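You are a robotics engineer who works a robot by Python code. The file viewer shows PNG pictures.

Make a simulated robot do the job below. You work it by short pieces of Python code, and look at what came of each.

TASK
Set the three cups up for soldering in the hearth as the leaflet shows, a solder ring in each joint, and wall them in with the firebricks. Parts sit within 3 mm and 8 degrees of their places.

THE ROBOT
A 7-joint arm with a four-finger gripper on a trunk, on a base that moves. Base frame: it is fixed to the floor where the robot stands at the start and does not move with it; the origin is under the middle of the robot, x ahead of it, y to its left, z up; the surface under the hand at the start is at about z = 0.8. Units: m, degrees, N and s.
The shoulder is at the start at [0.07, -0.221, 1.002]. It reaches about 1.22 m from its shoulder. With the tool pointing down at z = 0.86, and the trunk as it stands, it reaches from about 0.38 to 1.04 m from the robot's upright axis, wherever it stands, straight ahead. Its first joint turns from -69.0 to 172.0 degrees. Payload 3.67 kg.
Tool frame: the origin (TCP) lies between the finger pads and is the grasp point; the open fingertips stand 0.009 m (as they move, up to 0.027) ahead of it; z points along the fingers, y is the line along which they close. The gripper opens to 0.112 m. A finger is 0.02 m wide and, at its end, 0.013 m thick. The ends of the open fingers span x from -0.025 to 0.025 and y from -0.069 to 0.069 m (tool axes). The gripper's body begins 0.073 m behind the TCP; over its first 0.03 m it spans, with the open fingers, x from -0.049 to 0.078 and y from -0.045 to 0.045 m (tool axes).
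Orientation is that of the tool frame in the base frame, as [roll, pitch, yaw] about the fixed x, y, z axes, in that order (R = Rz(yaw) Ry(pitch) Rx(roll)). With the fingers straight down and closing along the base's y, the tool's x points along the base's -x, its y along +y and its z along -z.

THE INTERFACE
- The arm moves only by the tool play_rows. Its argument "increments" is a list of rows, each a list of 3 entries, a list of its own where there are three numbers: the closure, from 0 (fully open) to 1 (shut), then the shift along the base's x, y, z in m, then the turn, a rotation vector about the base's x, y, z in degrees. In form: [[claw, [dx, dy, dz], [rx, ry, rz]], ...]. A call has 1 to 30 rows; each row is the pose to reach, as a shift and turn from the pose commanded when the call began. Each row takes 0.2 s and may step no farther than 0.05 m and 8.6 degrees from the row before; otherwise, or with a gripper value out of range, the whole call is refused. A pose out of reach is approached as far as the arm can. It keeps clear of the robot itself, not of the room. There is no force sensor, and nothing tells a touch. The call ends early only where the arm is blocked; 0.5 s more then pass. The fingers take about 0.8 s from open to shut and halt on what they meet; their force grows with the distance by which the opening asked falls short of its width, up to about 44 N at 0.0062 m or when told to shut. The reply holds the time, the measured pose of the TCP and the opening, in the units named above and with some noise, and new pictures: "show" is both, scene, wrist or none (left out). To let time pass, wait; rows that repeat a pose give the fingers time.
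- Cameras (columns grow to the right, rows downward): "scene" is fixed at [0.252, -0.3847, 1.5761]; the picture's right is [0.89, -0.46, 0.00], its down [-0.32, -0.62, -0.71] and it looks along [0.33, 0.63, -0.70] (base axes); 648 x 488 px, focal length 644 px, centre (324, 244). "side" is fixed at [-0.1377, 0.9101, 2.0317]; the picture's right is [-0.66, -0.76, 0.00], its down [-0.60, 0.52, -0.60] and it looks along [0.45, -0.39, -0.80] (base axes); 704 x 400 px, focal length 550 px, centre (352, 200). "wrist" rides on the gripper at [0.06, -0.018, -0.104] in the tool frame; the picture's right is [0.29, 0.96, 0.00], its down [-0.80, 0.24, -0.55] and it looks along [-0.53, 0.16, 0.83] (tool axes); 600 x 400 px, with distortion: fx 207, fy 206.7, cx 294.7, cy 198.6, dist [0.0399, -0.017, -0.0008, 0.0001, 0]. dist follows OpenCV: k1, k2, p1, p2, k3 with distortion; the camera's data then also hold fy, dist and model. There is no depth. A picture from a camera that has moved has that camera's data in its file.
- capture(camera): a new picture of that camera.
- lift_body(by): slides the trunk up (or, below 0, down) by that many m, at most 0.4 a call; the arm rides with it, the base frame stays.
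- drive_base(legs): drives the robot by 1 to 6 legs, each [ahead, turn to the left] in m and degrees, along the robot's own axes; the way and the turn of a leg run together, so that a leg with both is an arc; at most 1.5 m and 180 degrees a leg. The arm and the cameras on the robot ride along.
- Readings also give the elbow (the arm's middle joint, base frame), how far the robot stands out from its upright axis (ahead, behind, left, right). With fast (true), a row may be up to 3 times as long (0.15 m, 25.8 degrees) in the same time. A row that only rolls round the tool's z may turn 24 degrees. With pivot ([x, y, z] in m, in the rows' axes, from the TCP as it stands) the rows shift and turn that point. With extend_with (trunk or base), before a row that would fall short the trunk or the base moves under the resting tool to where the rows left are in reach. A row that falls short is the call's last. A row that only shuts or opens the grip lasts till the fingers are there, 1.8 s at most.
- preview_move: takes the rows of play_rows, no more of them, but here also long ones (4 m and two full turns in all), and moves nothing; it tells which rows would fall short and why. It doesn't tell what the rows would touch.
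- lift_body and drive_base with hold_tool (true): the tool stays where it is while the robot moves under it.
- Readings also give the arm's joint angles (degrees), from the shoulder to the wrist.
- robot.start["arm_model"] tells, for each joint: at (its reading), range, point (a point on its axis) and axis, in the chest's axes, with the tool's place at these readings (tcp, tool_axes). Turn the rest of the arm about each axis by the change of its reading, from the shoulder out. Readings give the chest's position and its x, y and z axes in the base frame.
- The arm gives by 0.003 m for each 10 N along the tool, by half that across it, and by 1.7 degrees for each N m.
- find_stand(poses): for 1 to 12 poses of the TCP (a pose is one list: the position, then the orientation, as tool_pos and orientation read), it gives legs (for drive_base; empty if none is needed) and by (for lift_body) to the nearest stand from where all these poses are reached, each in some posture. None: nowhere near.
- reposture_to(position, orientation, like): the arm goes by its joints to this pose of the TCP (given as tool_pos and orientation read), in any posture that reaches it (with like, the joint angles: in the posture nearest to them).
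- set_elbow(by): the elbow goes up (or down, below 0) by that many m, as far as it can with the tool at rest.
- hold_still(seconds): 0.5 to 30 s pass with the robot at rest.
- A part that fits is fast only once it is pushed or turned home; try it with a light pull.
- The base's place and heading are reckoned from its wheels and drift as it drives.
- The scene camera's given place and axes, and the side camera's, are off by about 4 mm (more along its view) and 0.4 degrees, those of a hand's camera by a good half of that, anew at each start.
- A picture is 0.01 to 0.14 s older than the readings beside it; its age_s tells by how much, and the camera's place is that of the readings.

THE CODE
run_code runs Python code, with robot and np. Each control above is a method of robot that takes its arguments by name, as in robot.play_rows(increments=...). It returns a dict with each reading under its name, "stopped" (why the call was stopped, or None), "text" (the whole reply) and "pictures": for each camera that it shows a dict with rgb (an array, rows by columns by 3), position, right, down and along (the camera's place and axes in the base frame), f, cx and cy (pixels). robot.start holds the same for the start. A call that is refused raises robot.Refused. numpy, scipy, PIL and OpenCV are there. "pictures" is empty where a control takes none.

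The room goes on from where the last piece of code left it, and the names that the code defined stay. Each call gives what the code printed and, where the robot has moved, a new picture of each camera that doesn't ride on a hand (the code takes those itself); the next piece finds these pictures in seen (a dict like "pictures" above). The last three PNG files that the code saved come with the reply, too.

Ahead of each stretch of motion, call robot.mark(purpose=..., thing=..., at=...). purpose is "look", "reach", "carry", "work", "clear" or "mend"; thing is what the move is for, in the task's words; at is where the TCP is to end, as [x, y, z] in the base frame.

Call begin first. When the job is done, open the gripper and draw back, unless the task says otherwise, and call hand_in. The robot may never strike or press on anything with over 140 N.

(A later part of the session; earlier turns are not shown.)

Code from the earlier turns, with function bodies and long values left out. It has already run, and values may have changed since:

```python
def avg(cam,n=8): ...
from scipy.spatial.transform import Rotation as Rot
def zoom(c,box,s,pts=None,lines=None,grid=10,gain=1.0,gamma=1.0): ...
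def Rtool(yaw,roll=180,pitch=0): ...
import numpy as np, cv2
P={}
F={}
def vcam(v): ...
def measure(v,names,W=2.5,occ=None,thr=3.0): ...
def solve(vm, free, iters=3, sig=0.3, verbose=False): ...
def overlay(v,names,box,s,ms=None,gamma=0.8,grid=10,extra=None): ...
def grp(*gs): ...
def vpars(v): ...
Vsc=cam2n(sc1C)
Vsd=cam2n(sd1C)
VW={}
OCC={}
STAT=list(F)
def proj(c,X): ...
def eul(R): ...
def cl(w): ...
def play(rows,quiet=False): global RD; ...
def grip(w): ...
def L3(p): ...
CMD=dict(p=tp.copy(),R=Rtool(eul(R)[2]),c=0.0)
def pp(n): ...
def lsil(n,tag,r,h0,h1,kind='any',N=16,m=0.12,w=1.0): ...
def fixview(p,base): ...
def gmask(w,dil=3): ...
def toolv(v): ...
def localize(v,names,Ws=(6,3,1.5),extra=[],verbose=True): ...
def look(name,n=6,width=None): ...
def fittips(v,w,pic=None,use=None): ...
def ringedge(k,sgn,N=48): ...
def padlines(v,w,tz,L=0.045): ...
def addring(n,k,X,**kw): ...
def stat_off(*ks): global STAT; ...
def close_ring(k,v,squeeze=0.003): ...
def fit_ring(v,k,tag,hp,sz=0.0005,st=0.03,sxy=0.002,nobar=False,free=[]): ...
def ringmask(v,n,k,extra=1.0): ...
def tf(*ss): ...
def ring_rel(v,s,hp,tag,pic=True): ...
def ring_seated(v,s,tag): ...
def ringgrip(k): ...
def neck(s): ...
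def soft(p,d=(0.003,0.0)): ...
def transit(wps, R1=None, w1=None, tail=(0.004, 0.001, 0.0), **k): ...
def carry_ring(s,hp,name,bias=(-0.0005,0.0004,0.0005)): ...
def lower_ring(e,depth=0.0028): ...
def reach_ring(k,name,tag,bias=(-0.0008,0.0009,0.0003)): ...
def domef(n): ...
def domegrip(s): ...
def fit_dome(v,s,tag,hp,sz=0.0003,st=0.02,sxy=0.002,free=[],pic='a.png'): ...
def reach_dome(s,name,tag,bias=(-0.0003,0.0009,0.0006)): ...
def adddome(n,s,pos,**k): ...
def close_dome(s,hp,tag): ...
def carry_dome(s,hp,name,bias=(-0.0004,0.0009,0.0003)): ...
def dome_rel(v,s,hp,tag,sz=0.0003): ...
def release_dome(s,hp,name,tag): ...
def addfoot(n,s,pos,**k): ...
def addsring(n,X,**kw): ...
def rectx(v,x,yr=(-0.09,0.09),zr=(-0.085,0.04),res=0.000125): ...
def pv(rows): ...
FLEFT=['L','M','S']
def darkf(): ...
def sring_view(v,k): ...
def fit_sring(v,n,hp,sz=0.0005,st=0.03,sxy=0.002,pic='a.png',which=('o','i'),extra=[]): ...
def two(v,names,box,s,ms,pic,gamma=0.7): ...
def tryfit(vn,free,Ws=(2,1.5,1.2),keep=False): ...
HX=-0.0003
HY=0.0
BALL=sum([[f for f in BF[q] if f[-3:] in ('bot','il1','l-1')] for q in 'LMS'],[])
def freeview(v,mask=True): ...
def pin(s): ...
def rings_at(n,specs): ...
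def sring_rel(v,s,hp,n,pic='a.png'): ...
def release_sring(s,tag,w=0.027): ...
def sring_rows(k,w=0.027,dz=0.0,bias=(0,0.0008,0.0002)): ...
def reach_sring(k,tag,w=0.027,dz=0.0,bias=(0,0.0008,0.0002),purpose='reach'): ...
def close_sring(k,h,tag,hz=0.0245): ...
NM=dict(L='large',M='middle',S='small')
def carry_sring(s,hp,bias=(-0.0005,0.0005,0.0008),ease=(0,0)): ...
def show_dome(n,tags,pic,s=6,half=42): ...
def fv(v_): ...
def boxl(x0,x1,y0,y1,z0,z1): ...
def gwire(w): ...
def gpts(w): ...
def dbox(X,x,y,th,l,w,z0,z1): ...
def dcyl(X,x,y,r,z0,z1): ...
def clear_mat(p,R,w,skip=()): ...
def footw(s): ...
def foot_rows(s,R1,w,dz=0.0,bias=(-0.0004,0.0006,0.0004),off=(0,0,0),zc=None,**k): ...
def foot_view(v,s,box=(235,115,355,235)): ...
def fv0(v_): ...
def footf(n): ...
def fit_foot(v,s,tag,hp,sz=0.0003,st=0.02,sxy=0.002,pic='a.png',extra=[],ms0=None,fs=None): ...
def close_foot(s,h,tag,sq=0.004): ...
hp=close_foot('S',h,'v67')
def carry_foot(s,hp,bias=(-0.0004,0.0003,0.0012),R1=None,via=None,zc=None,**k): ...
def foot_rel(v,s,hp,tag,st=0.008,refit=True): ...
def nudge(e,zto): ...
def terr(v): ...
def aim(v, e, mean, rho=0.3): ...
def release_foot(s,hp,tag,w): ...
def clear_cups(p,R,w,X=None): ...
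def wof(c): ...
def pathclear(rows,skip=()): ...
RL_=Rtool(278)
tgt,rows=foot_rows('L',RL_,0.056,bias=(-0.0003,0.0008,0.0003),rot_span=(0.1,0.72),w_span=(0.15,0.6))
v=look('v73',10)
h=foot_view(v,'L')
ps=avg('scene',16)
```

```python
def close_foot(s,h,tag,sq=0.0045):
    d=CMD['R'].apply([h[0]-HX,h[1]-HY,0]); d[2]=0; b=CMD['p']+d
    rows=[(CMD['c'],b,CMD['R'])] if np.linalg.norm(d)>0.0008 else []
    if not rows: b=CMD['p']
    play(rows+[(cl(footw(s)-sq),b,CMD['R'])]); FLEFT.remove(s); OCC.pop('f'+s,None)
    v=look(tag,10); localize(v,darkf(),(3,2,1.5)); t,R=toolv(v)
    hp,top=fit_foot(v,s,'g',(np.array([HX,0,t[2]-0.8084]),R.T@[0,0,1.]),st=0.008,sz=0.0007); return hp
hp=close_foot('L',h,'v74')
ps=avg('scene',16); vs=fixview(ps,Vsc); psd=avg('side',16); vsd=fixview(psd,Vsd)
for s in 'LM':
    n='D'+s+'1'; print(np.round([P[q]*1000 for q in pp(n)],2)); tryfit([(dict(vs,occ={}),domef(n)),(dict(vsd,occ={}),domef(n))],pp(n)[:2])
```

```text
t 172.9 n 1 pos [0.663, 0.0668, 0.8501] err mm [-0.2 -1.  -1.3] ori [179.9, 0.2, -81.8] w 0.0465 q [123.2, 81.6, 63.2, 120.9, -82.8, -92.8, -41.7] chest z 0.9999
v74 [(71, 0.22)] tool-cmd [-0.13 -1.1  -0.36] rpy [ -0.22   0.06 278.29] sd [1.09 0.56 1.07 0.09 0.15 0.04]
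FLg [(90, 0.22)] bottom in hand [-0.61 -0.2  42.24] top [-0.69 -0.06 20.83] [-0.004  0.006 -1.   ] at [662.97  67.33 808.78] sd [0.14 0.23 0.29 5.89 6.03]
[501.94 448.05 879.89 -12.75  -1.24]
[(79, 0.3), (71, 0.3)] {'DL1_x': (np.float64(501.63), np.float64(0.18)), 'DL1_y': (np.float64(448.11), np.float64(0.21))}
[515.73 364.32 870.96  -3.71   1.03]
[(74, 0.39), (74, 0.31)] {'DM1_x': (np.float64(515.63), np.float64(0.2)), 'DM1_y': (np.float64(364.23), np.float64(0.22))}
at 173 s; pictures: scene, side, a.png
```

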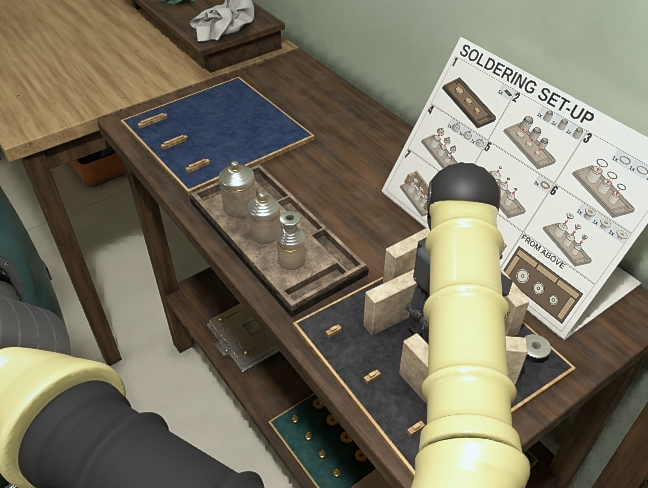

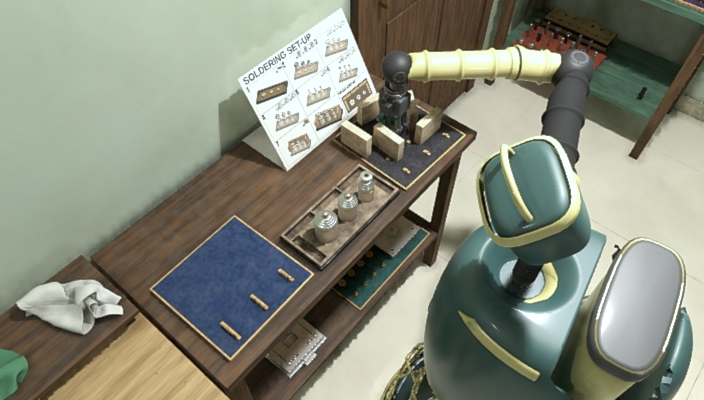

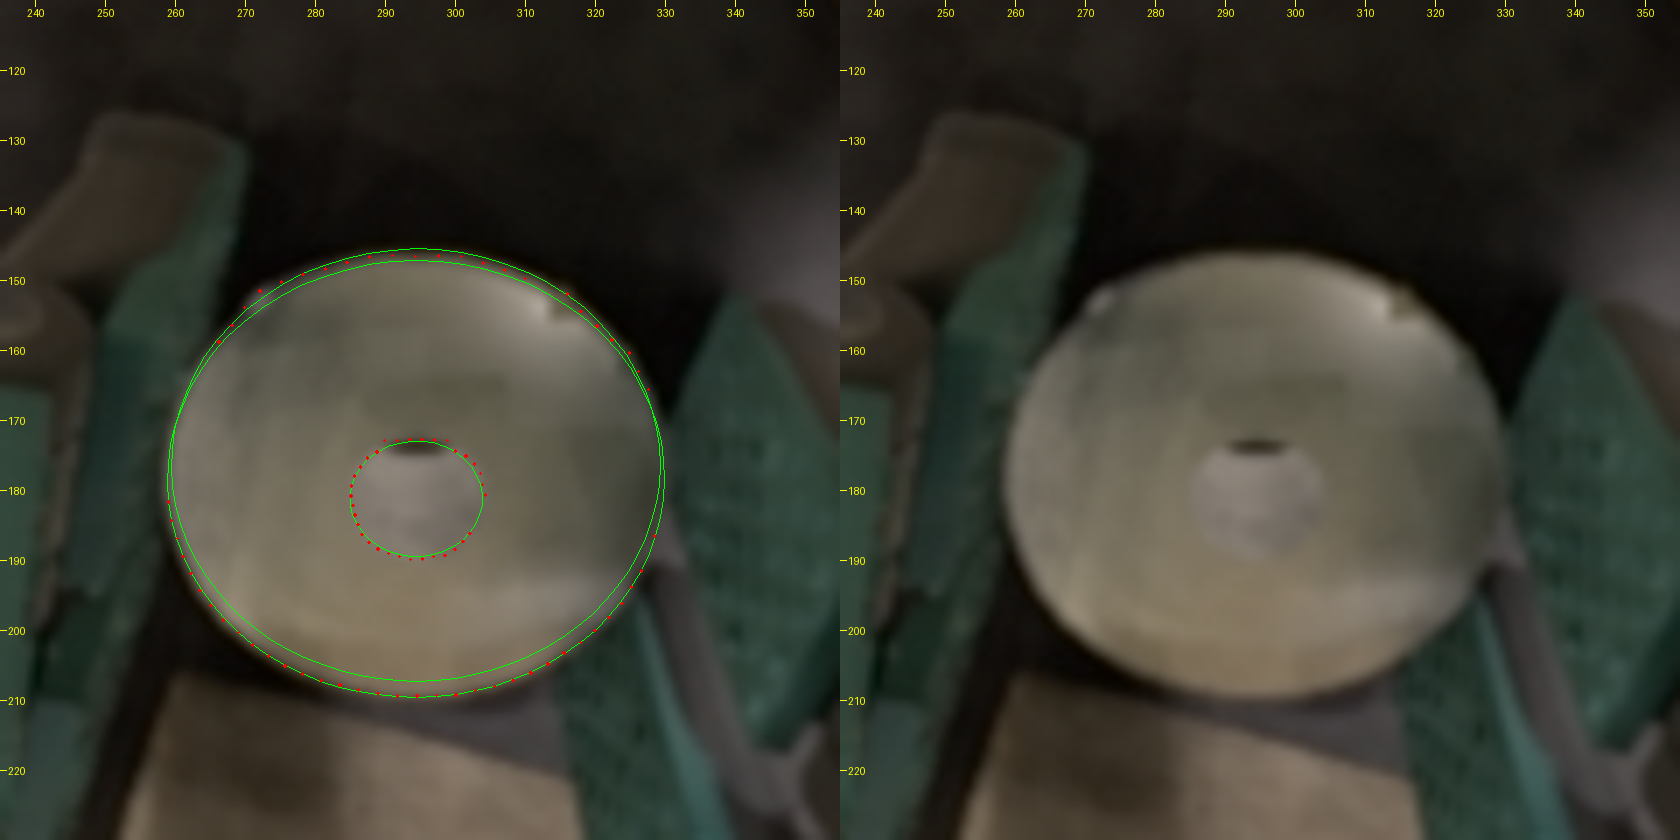

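```python
hov,rows=carry_foot('L',hp,bias=(0.0,0.0005,0.0006)); print(pathclear(rows))
for c_,p_,R_ in rows: print(p_.round(4))
robot.mark(purpose='carry',thing='foot of the large cup',at=L3(hov-[0,0,0.011])); play(rows)
v=look('v75',10); e,e0,dd=foot_rel(v,'L',hp,'h')
overlay(v,STAT+BALL,(0,0,600,300),2,v['ms'],grid=0).save('b.png')
```

```text
22 every row is in reach
{'B2': (18.2, 0), 'B3': (39.1, 0), 'B4': (20.7, 0), 'B5': (25.6, 0), 'cupL': (18.5, 21), 'cupS': (39.1, 11)}
[0.6632 0.0678 0.8546]
[0.6632 0.0678 0.8642]
[0.6632 0.0678 0.8803]
[0.6632 0.0678 0.9028]
[0.6632 0.0678 0.9317]
[0.6619 0.0707 0.9666]
[0.6489 0.1013 0.9805]
[0.6338 0.1368 0.9805]
[0.6187 0.1723 0.9805]
[0.6036 0.2078 0.9805]
[0.5885 0.2433 0.9805]
[0.5735 0.2788 0.9805]
[0.5584 0.3143 0.9805]
[0.5433 0.3497 0.9805]
[0.5295 0.3823 0.9805]
[0.5181 0.4089 0.9805]
[0.5093 0.4296 0.9801]
[0.5033 0.4437 0.976 ]
[0.5018 0.4474 0.9677]
[0.5018 0.4474 0.9645]
[0.5018 0.4474 0.9615]
[0.5018 0.4474 0.9605]
t 177.6 n 22 pos [0.5029, 0.4467, 0.9626] err mm [ 1.1 -0.7  2.1] ori [179.9, 0.2, -81.8] w 0.0465 q [122.7, 39.0, 77.2, 125.3, -64.5, -82.7, 1.8] chest z 1.0022
v75 [(211, 0.07)] tool-cmd [ 0.78 -0.48  1.26] rpy [ -0.09   0.27 278.19] sd [0.97 0.64 0.67 0.22 0.26 0.17]
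[(20, 0.18)] {'DL1_x': (np.float64(501.92), np.float64(0.09)), 'DL1_y': (np.float64(448.43), np.float64(0.12))}
dome seen - map [-0.02  0.38]
FLh [(89, 0.13)] bottom in hand [-0.7   0.06 42.77] top [-0.97  0.15 21.36] [-0.013  0.004 -1.   ] at [502.31 447.77 919.01] sd [0.13 0.18 0.22 5.21 5.98]
foot bottom - pin top [ 0.41 -0.73  4.14] by hand [ 0.68 -0.78  4.66] tilt [-0.42 -0.2 ]
at 178 s; pictures: scene, side, a.png, b.png
```

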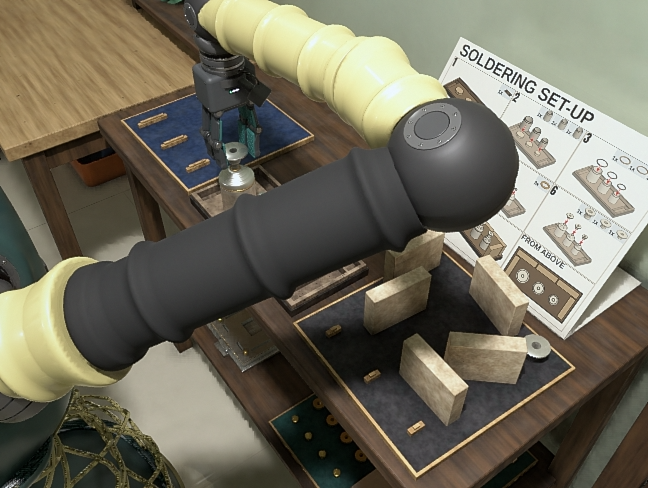

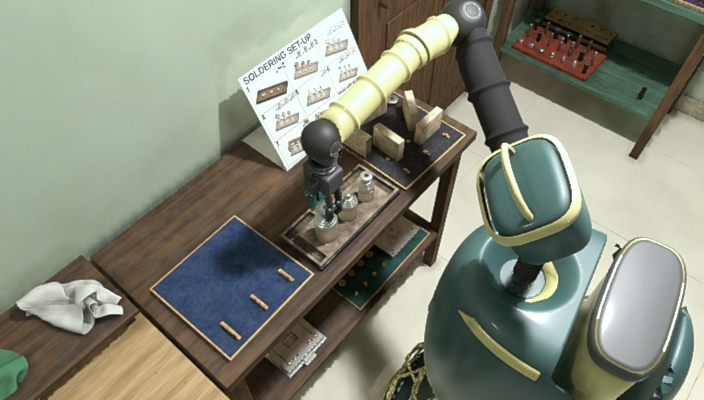

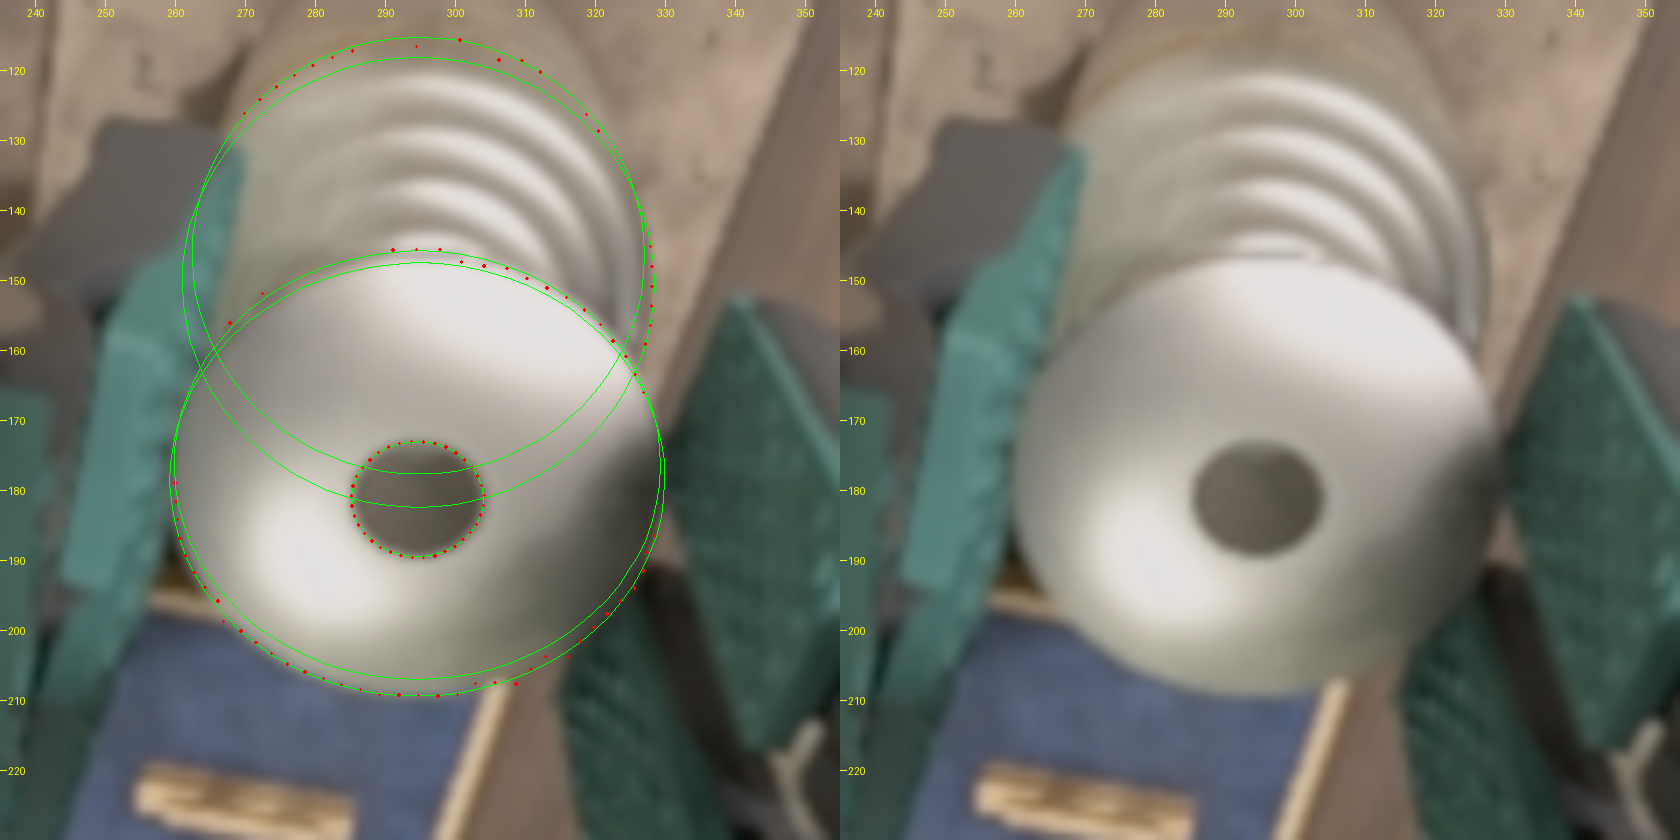

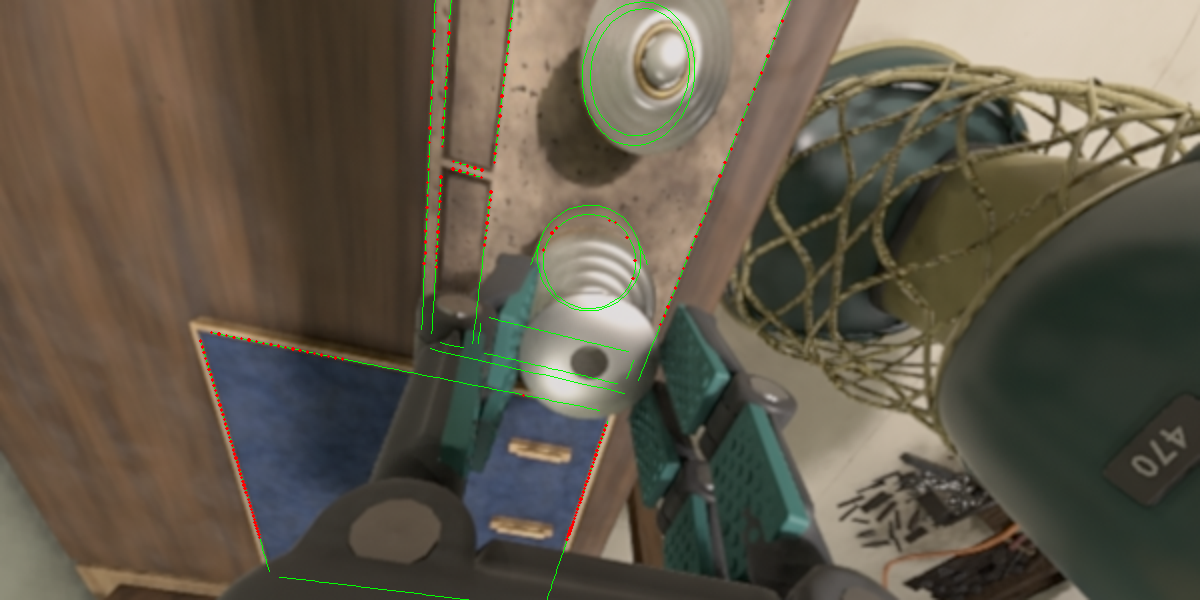

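```python
print([ (f,F[f]['grp']) for f in STAT if not f.startswith('B')])
ps=avg('scene',20); vs=fixview(ps,Vsc); psd=avg('side',20); vsd=fixview(psd,Vsd)
lsil('FLh','stem','sF_rs',0.0,'sF_Hd',N=10,m=0.1)
two(dict(vs,occ={}),grp('FLh')+domef('DL1'),(210,135,265,200),14,None,'a.png',gamma=0.8)
c,_=vcam(vsd); u,w_=proj(c,pin('L')[None])[0]; two(dict(vsd,occ={}),grp('FLh')+domef('DL1'),(int(u)-20,int(w_)-22,int(u)+20,int(w_)+22),18,None,'b.png',gamma=0.8)
```

```text
[('slot0_0', 'slot0'), ('slot0_1', 'slot0'), ('slot0_2', 'slot0'), ('slot0_3', 'slot0'), ('slot1_0', 'slot1'), ('slot1_1', 'slot1'), ('slot1_2', 'slot1'), ('slot1_3', 'slot1'), ('slot2_0', 'slot2'), ('slot2_1', 'slot2'), ('slot2_2', 'slot2'), ('slot2_3', 'slot2'), ('slot3_0', 'slot3'), ('slot3_1', 'slot3'), ('slot3_2', 'slot3'), ('slot3_3', 'slot3'), ('slot4_0', 'slot4'), ('slot4_1', 'slot4'), ('slot4_2', 'slot4'), ('slot4_3', 'slot4'), ('hout0', 'hout'), ('hout1', 'hout'), ('hout2', 'hout'), ('hout3', 'hout'), ('discL', 'discL'), ('discM', 'discM'), ('discS', 'discS'), ('mb_e0', 'mb_'), ('mb_e1', 'mb_'), ('mb_e2', 'mb_'), ('mb_e3', 'mb_'), ('md_e0', 'md_'), ('md_e1', 'md_'), ('md_e2', 'md_'), ('md_e3', 'md_')]
at 178 s; pictures: a.png, b.png
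```

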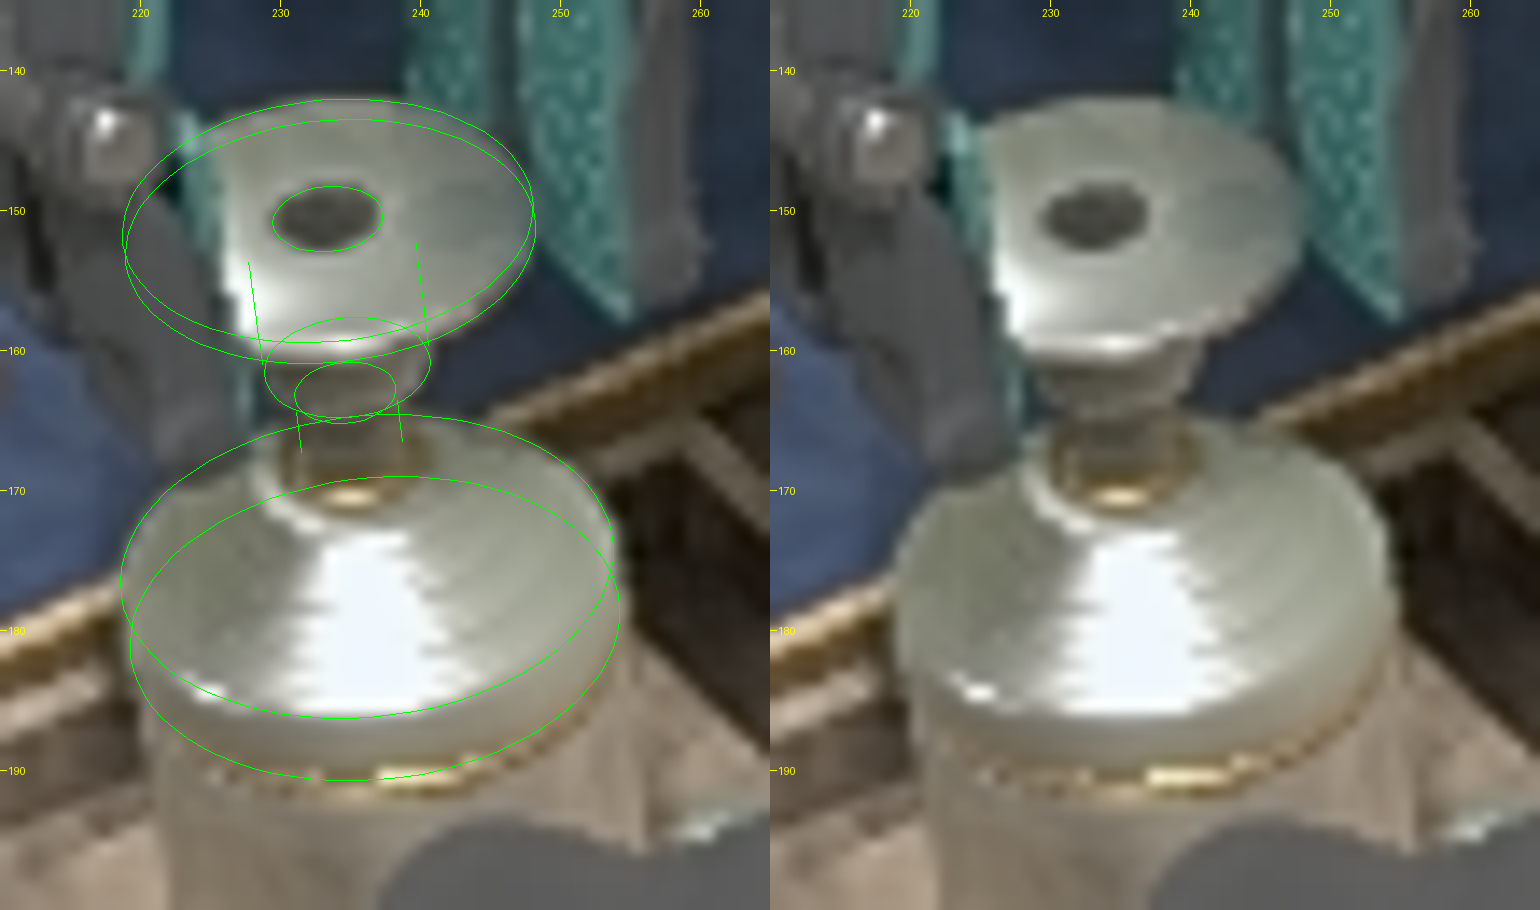

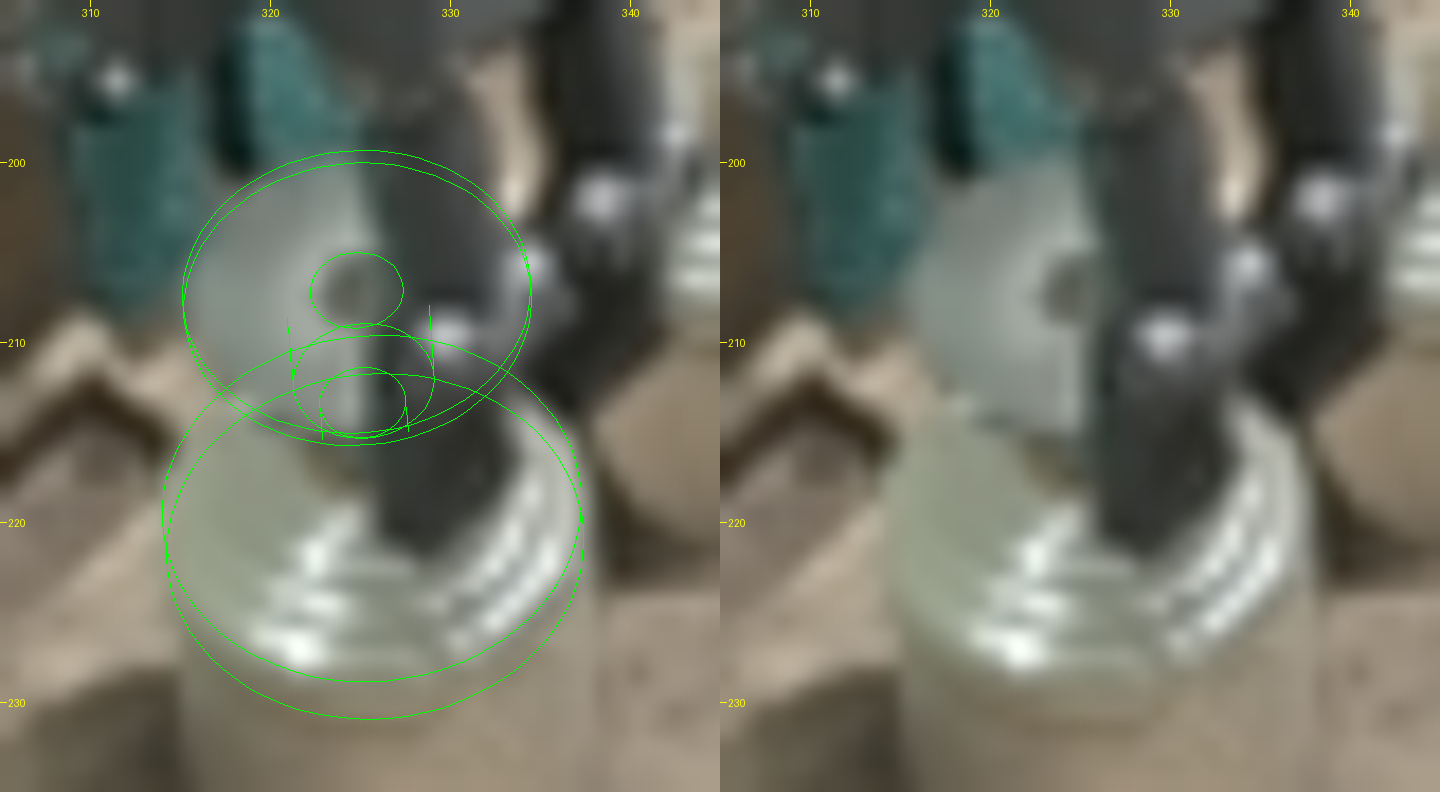

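```python
stat_off('discL','discM','discS')
def foot_rel(v,s,hp,tag,st=0.008,others=()):
    t,R=toolv(v); X=t+R@hp[0]; nd='D'+s+'1'
    for q in (s,)+tuple(others): v['occ'].pop('D'+q+'1',None); v['occ'].pop('T'+q+'1',None)
    v['occ']['held']=('cyl',X[0],X[1],P['sF'+s+'_R']+0.0015,X[2]+0.018,X[2]+0.022); v['occ']['stem']=('cyl',X[0],X[1],0.011,X[2],X[2]+0.022)
    vo=dict(v); vo['occ']={**OCC,**v['occ']}
    vh=dict(v); vh['mask']=gmask(v['width'],1); vh['occ']={k:v['occ'][k] for k in ('held','stem')}
    oth=sum([domef('D'+q+'1') for q in others],[])
    for W in (3,2,1.2):
        vm=[(vo,measure(vo,STAT,W))]+([(vh,measure(vh,oth,W))] if oth else []); sd,stats=solve(vm,vpars(v))
    v['ms']=vm[0][1]; t,R=toolv(v); print(v['id'],stats,'tool-cmd',(terr(v)*1000).round(2),'rpy',eul(R).round(2),'sd',np.round([sd[k]*1000 for k in vpars(v)],2))
    out,vm=tryfit([(vh,[nd+'.bot',nd+'.rim'])],[nd+'_x',nd+'_y']); dd=np.array([out[nd+'_x']-P[nd+'_x'],out[nd+'_y']-P[nd+'_y']]); print('dome seen - map',(dd*1000).round(2))
    h,top=fit_foot(v,s,tag,hp,st=st,sxy=0.001,extra=[nd+'.bot',nd+'.rim'],ms0=vm[0][1]); n='F'+s+tag
    e=np.array([P[n+'_'+q] for q in 'xyz'])-pin(s); t,R=toolv(v); e0=t+R@hp[0]-pin(s)
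    print('foot bottom - pin top',(e*1000).round(2),'by hand',(e0*1000).round(2),'tilt',np.degrees([P[n+'_ax'],P[n+'_ay']]).round(2)); return e,e0,dd
e,e0,dd=foot_rel(v,'L',hp,'h',others=('M',))
vsf=dict(vs,occ={}); m=np.zeros(vs['rgb'].shape[:2],bool); m[135:168,:229]=True; m[135:160,247:]=False; vsf['mask']=m
out,_=tryfit([(vsf,['FLh.far','FLh.hole','FLh.near'])],['FLh_x','FLh_y']); print(P['FLh_x'],P['FLh_y'])
out,_=tryfit([(vsf,['DL1.bot','DL1.rim'])],['DL1_x','DL1_y']); print(P['DL1_x'],P['DL1_y'])
```

```text
v75 [(201, 0.06), (59, 0.47)] tool-cmd [ 1.04 -0.48  1.22] rpy [ -0.17   0.33 278.18] sd [0.65 0.54 0.62 0.18 0.15 0.14]
[(20, 0.18)] {'DL1_x': (np.float64(502.07), np.float64(0.09)), 'DL1_y': (np.float64(448.47), np.float64(0.12))}
dome seen - map [0.14 0.43]
FLh [(91, 0.13)] bottom in hand [-0.69  0.07 42.76] top [-0.96  0.15 21.35] [-0.013  0.004 -1.   ] at [502.5  447.79 918.98] sd [0.13 0.18 0.22 5.21 5.98]
foot bottom - pin top [ 0.61 -0.7   4.11] by hand [ 0.88 -0.75  4.62] tilt [-0.38 -0.1 ]
[(79, 0.13)] {'FLh_x': (np.float64(501.84), np.float64(0.24)), 'FLh_y': (np.float64(448.22), np.float64(0.27))}
0.5024997244531073 0.4477918299941489
[(56, 0.35)] {'DL1_x': (np.float64(501.77), np.float64(0.22)), 'DL1_y': (np.float64(447.51), np.float64(0.28))}
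0.5019354171300995 0.4480463524294103
at 178 s; pictures: a.png
```

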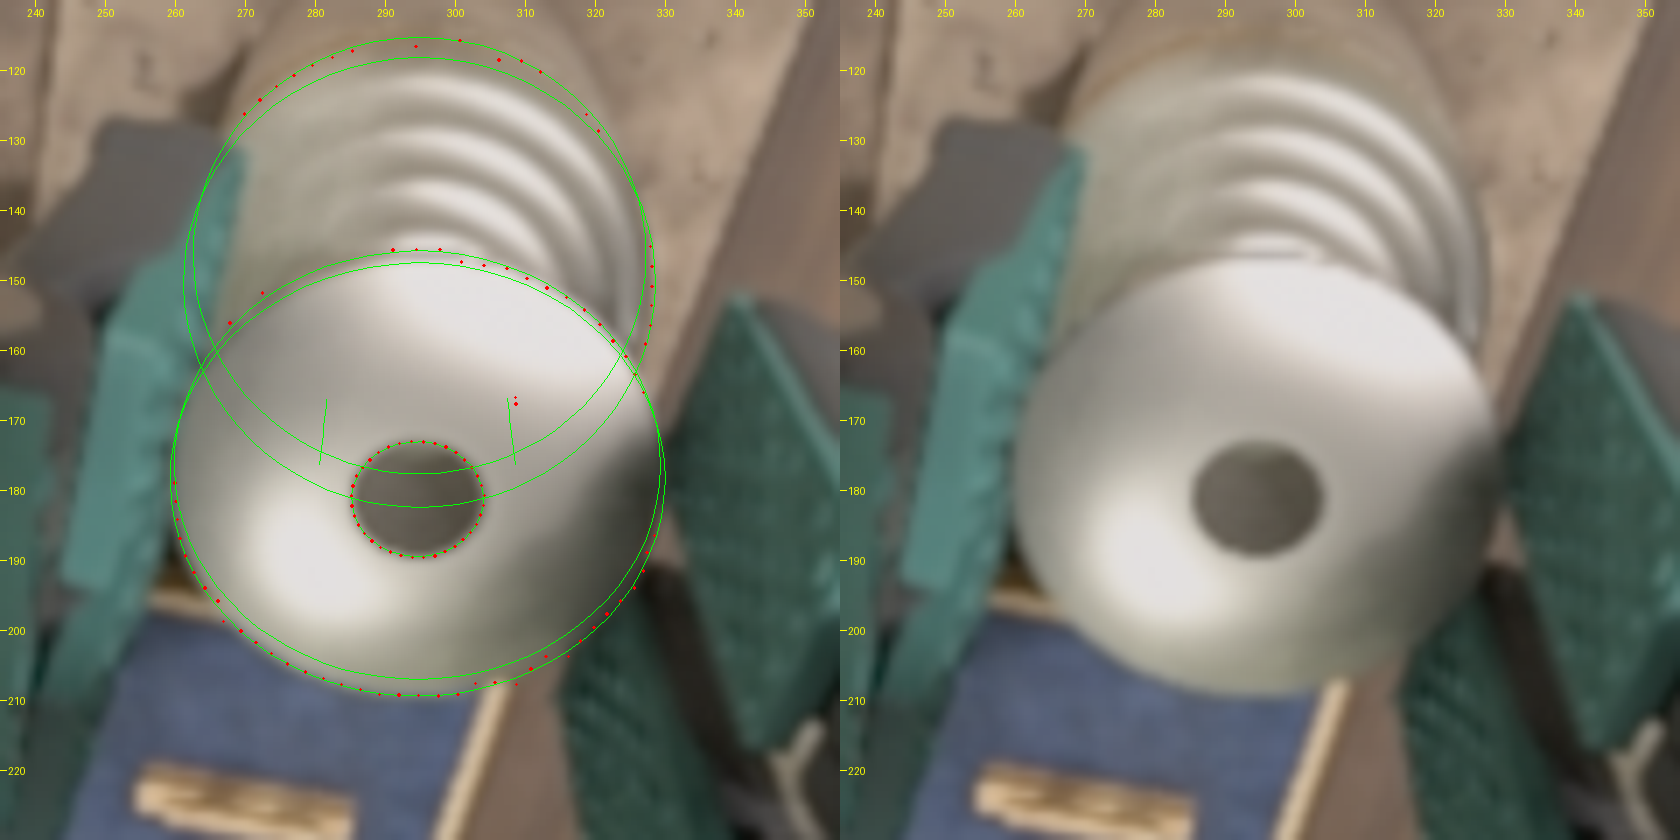

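```python
for t in VW:
    v_=VW[t]
    if 'cmd' in v_ and abs(eul(toolv(v_)[1])[2]-279)<5: print(t,(terr(v_)*1000).round(2),v_['cmd']['p'].round(3), (np.array(v_['rd']['tool_pos'])-v_['cmd']['p']).round(4)*1000)
```

```text
v3 [ 0.73 -0.51  0.31] [0.558 0.82  0.925] [ 1.8 -0.2 -0.1]
v4 [1.94 0.08 0.82] [0.556 0.818 0.87 ] [ 1.4  0.2 -0.2]
v5 [ 0.74 -0.78 -1.42] [0.503 0.449 0.903] [ 0.1 -0.7 -1.6]
v6 [ 0.29 -0.14  1.26] [0.501 0.45  0.883] [0.5 0.  0.5]
v7 [0.53 0.09 0.8 ] [0.501 0.45  0.882] [ 1.8 -0.1  1. ]
v8 [-0.21  0.11 -0.13] [0.521 0.665 0.912] [-0.1 -0.2 -0.4]
v9 [ 0.29 -0.04  1.  ] [0.522 0.666 0.864] [-0.   0.2  0.2]
v10 [ 0.12 -0.01 -0.89] [0.516 0.364 0.897] [-0.4 -0.6 -1. ]
v11 [-0.65  0.49  0.82] [0.516 0.364 0.876] [-0.8  1.4 -0. ]
v12 [-0.07 -0.13  0.11] [0.531 0.6   0.859] [ 1.3  0.2 -0.4]
v13 [ 0.22 -0.11 -0.36] [0.529 0.288 0.892] [ 0.6  0.1 -0.1]
v14 [ 0.01 -0.13  1.32] [0.529 0.288 0.87 ] [ 0.4 -0.3  0.4]
v73 [ 0.04 -0.33 -0.38] [0.663 0.068 0.851] [0.5 0.1 0.2]
v74 [-0.13 -1.1  -0.36] [0.663 0.068 0.851] [-0.2 -1.  -1.3]
v75 [ 1.04 -0.48  1.22] [0.502 0.447 0.961] [ 1.1 -0.7  2.1]
at 178 s; pictures: none, as the robot has not moved
```

```python
def enter(ee,depth=0.0028):
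    p0=CMD['p'].copy(); a=p0-[ee[0],ee[1],max(ee[2]-0.0022,0)]; b=np.r_[a[:2],p0[2]-ee[2]-depth]
    play([(CMD['c'],a,CMD['R']),(CMD['c'],a+(b-a)*0.35,CMD['R']),(CMD['c'],a+(b-a)*0.7,CMD['R']),(CMD['c'],b,CMD['R'])])
ML=np.array([0.0005,-0.0002,0.0006]); hp=(np.array([-0.00065,-0.00005,0.0425]),np.array([-0.007,0.005,-1.]))
ee=aim(v,np.array([0.0003,-0.0007,0.0043]),ML); print(ee*1000); enter(ee)
v=look('v76',10); e,e0,dd=foot_rel(v,'L',hp,'j',st=0.02,others=('M',))
ps=avg('scene',20); vs=fixview(ps,Vsc); two(dict(vs,occ={}),grp('FLj')+domef('DL1'),(210,135,265,200),14,None,'b.png',gamma=0.8)
```

```text
[-0.0801 -0.5038  3.8654]
t 178.7 n 4 pos [0.5024, 0.4478, 0.9534] err mm [ 0.5 -0.1 -0.5] ori [179.9, 0.2, -81.8] w 0.0465 q [122.4, 38.9, 76.7, 125.7, -65.0, -82.1, 2.1] chest z 1.0022
v76 [(199, 0.07), (58, 0.3)] tool-cmd [ 0.29 -0.75  0.96] rpy [ -0.18   0.32 278.15] sd [0.61 0.5  0.59 0.16 0.14 0.13]
[(21, 0.14)] {'DL1_x': (np.float64(501.99), np.float64(0.09)), 'DL1_y': (np.float64(448.41), np.float64(0.11))}
dome seen - map [0.06 0.36]
FLj [(93, 0.14)] bottom in hand [-0.73 -0.01 42.92] top [-1.15  0.21 21.52] [-0.02   0.011 -1.   ] at [501.9  448.05 911.89] sd [0.16 0.21 0.23 6.49 7.95]
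foot bottom - pin top [ 0.   -0.44 -2.98] by hand [ 0.05 -0.51 -2.56] tilt [-0.75 -0.53]
at 179 s; pictures: scene, side, a.png, b.png
```

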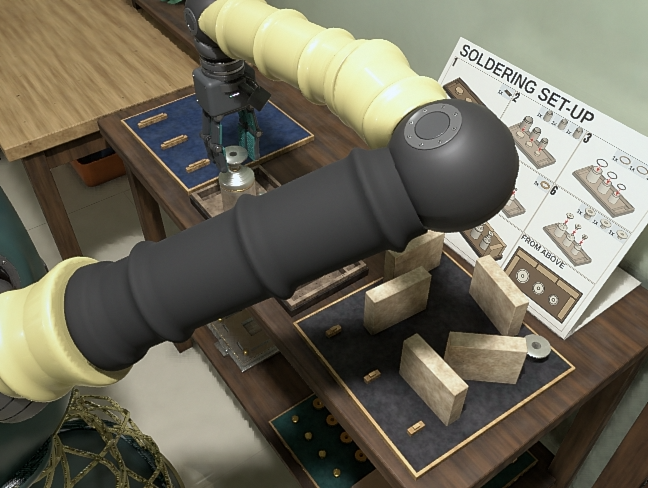

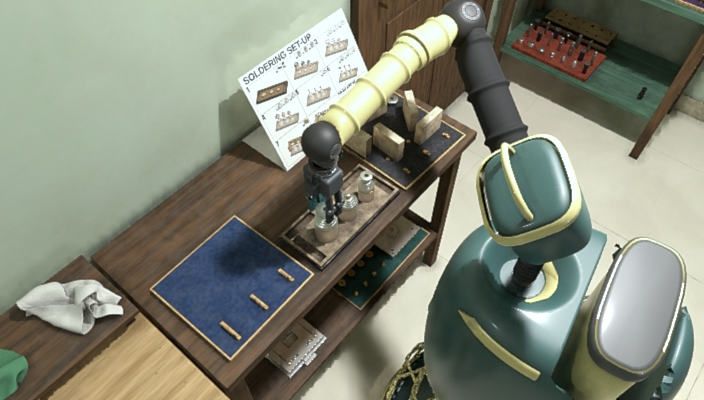

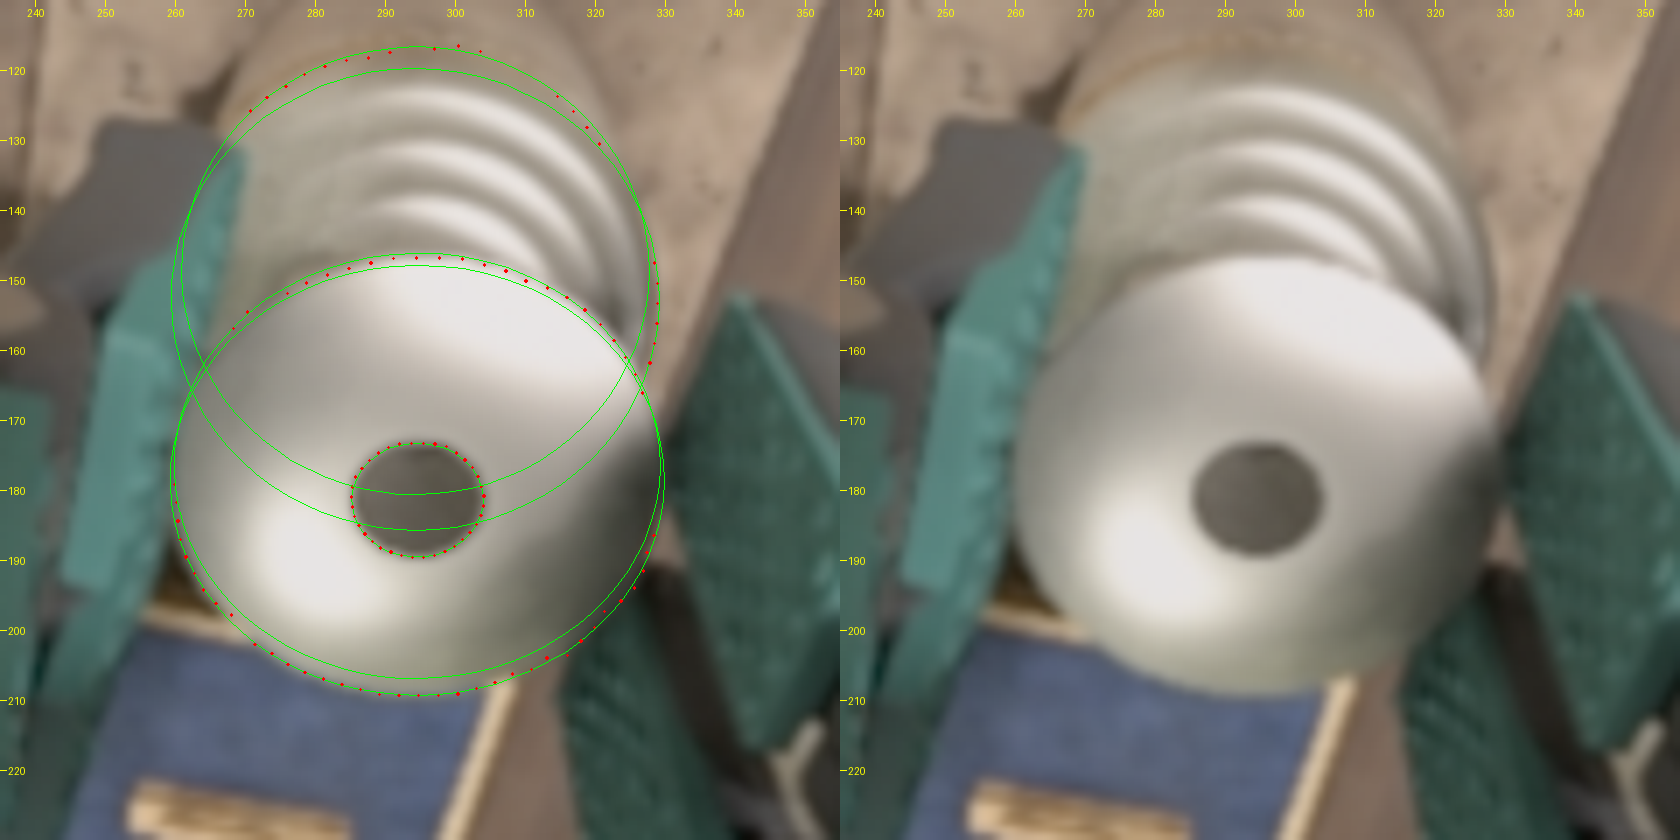

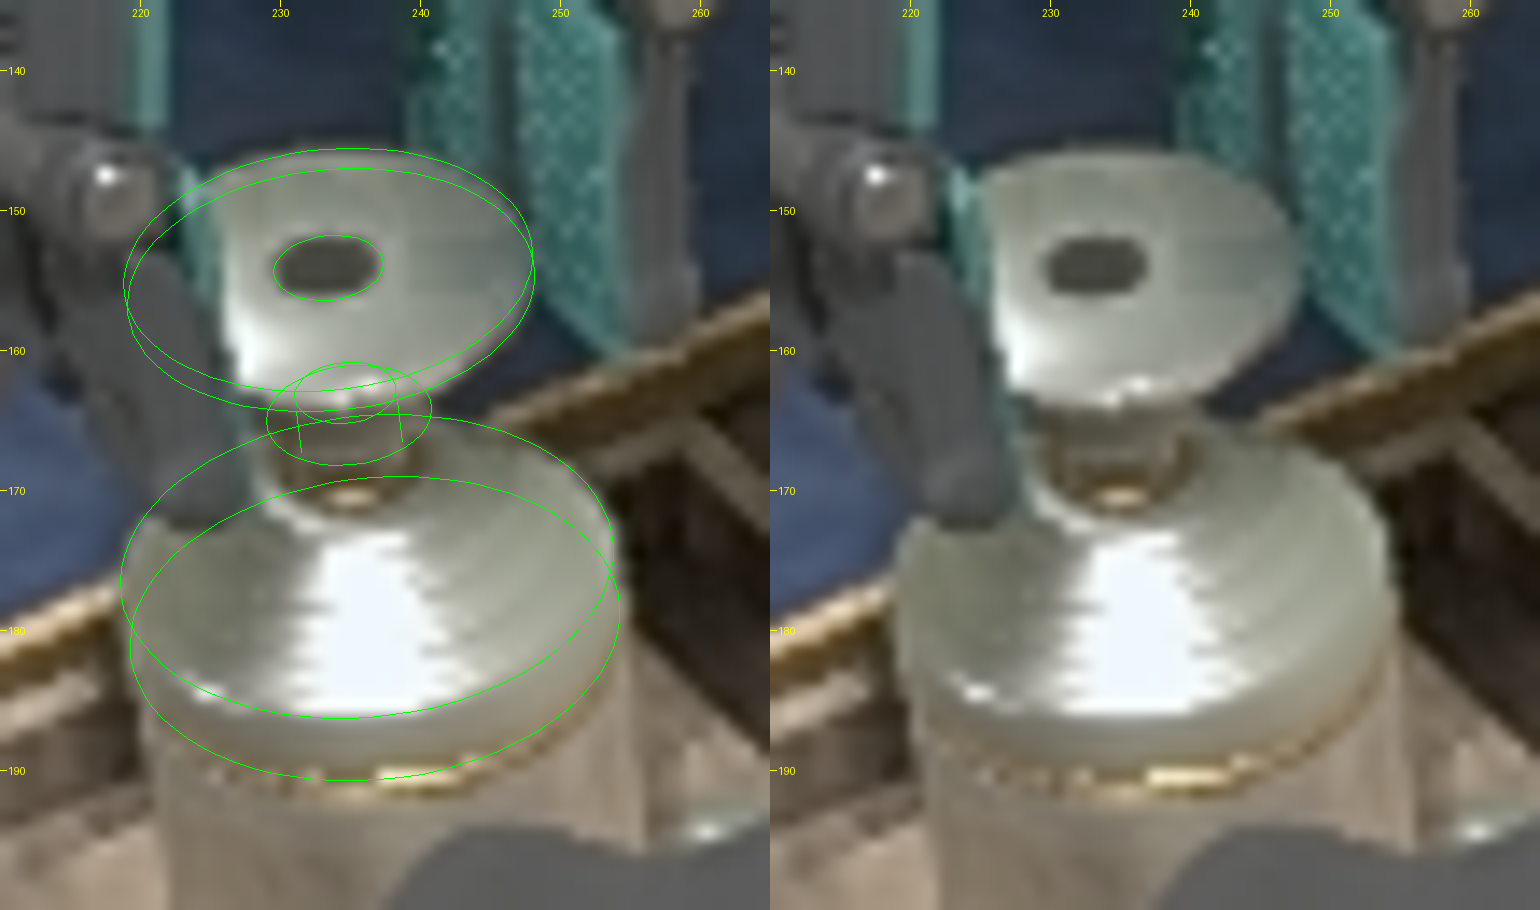

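```python
p0=CMD['p'].copy(); b=p0-[0.0,-0.0001,0.0045]
play([(CMD['c'],(p0+b)/2,CMD['R']),(CMD['c'],b,CMD['R'])])
v=look('v77',10); e,e0,dd=foot_rel(v,'L',hp,'k',st=0.02,others=('M',))
if e[2]<-0.006 and np.hypot(e[0],e[1])<0.0012:
    v=release_foot('L',hp,'v78',0.058)
    ps=avg('scene',20); vs=fixview(ps,Vsc); two(dict(vs,occ={}),grp('FL1')+domef('DL1'),(210,135,265,200),14,None,'b.png',gamma=0.8)
```

```text
t 179.7 n 2 pos [0.5015, 0.449, 0.9491] err mm [-0.4  1.  -0.3] ori [179.9, 0.2, -81.8] w 0.0465 q [122.2, 38.8, 76.4, 125.8, -65.4, -81.7, 2.2] chest z 1.0022
v77 [(197, 0.07), (54, 0.28)] tool-cmd [ 0.58 -0.31  0.24] rpy [ -0.2    0.3  278.16] sd [0.6  0.49 0.58 0.15 0.13 0.13]
[(21, 0.18)] {'DL1_x': (np.float64(502.12), np.float64(0.09)), 'DL1_y': (np.float64(448.55), np.float64(0.1))}
dome seen - map [0.19 0.51]
FLk [(91, 0.13)] bottom in hand [-0.72  0.07 42.85] top [-1.11  0.21 21.44] [-0.018  0.007 -1.   ] at [502.09 448.56 906.75] sd [0.16 0.21 0.23 6.64 8.07]
foot bottom - pin top [ 0.2   0.07 -8.12] by hand [ 0.33  0.02 -7.77] tilt [-0.73 -0.28]
t 180.3 n 1 pos [0.5018, 0.4487, 0.949] err mm [-0.1  0.7 -0.4] ori [179.9, 0.2, -81.8] w 0.0577 q [122.2, 38.9, 76.3, 125.8, -65.4, -81.7, 2.1] chest z 1.0022
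v78 [(209, 0.08)] tool-cmd [ 0.74 -0.7   0.12] rpy [ -0.11   0.26 278.16] sd [0.89 0.53 0.56 0.17 0.24 0.14]
FL1 [(98, 0.11)] bottom in hand [-1.08  0.09 43.08] top [-1.48  0.25 21.67] [-0.019  0.007 -1.   ] at [502.25 448.51 906.4 ] sd [0.17 0.24 0.28 7.17 7.99]
foot bottom - pin top [ 0.36  0.02 -8.47] tilt [-0.76 -0.42]
at 180 s; pictures: scene, side, a.png, b.png
```

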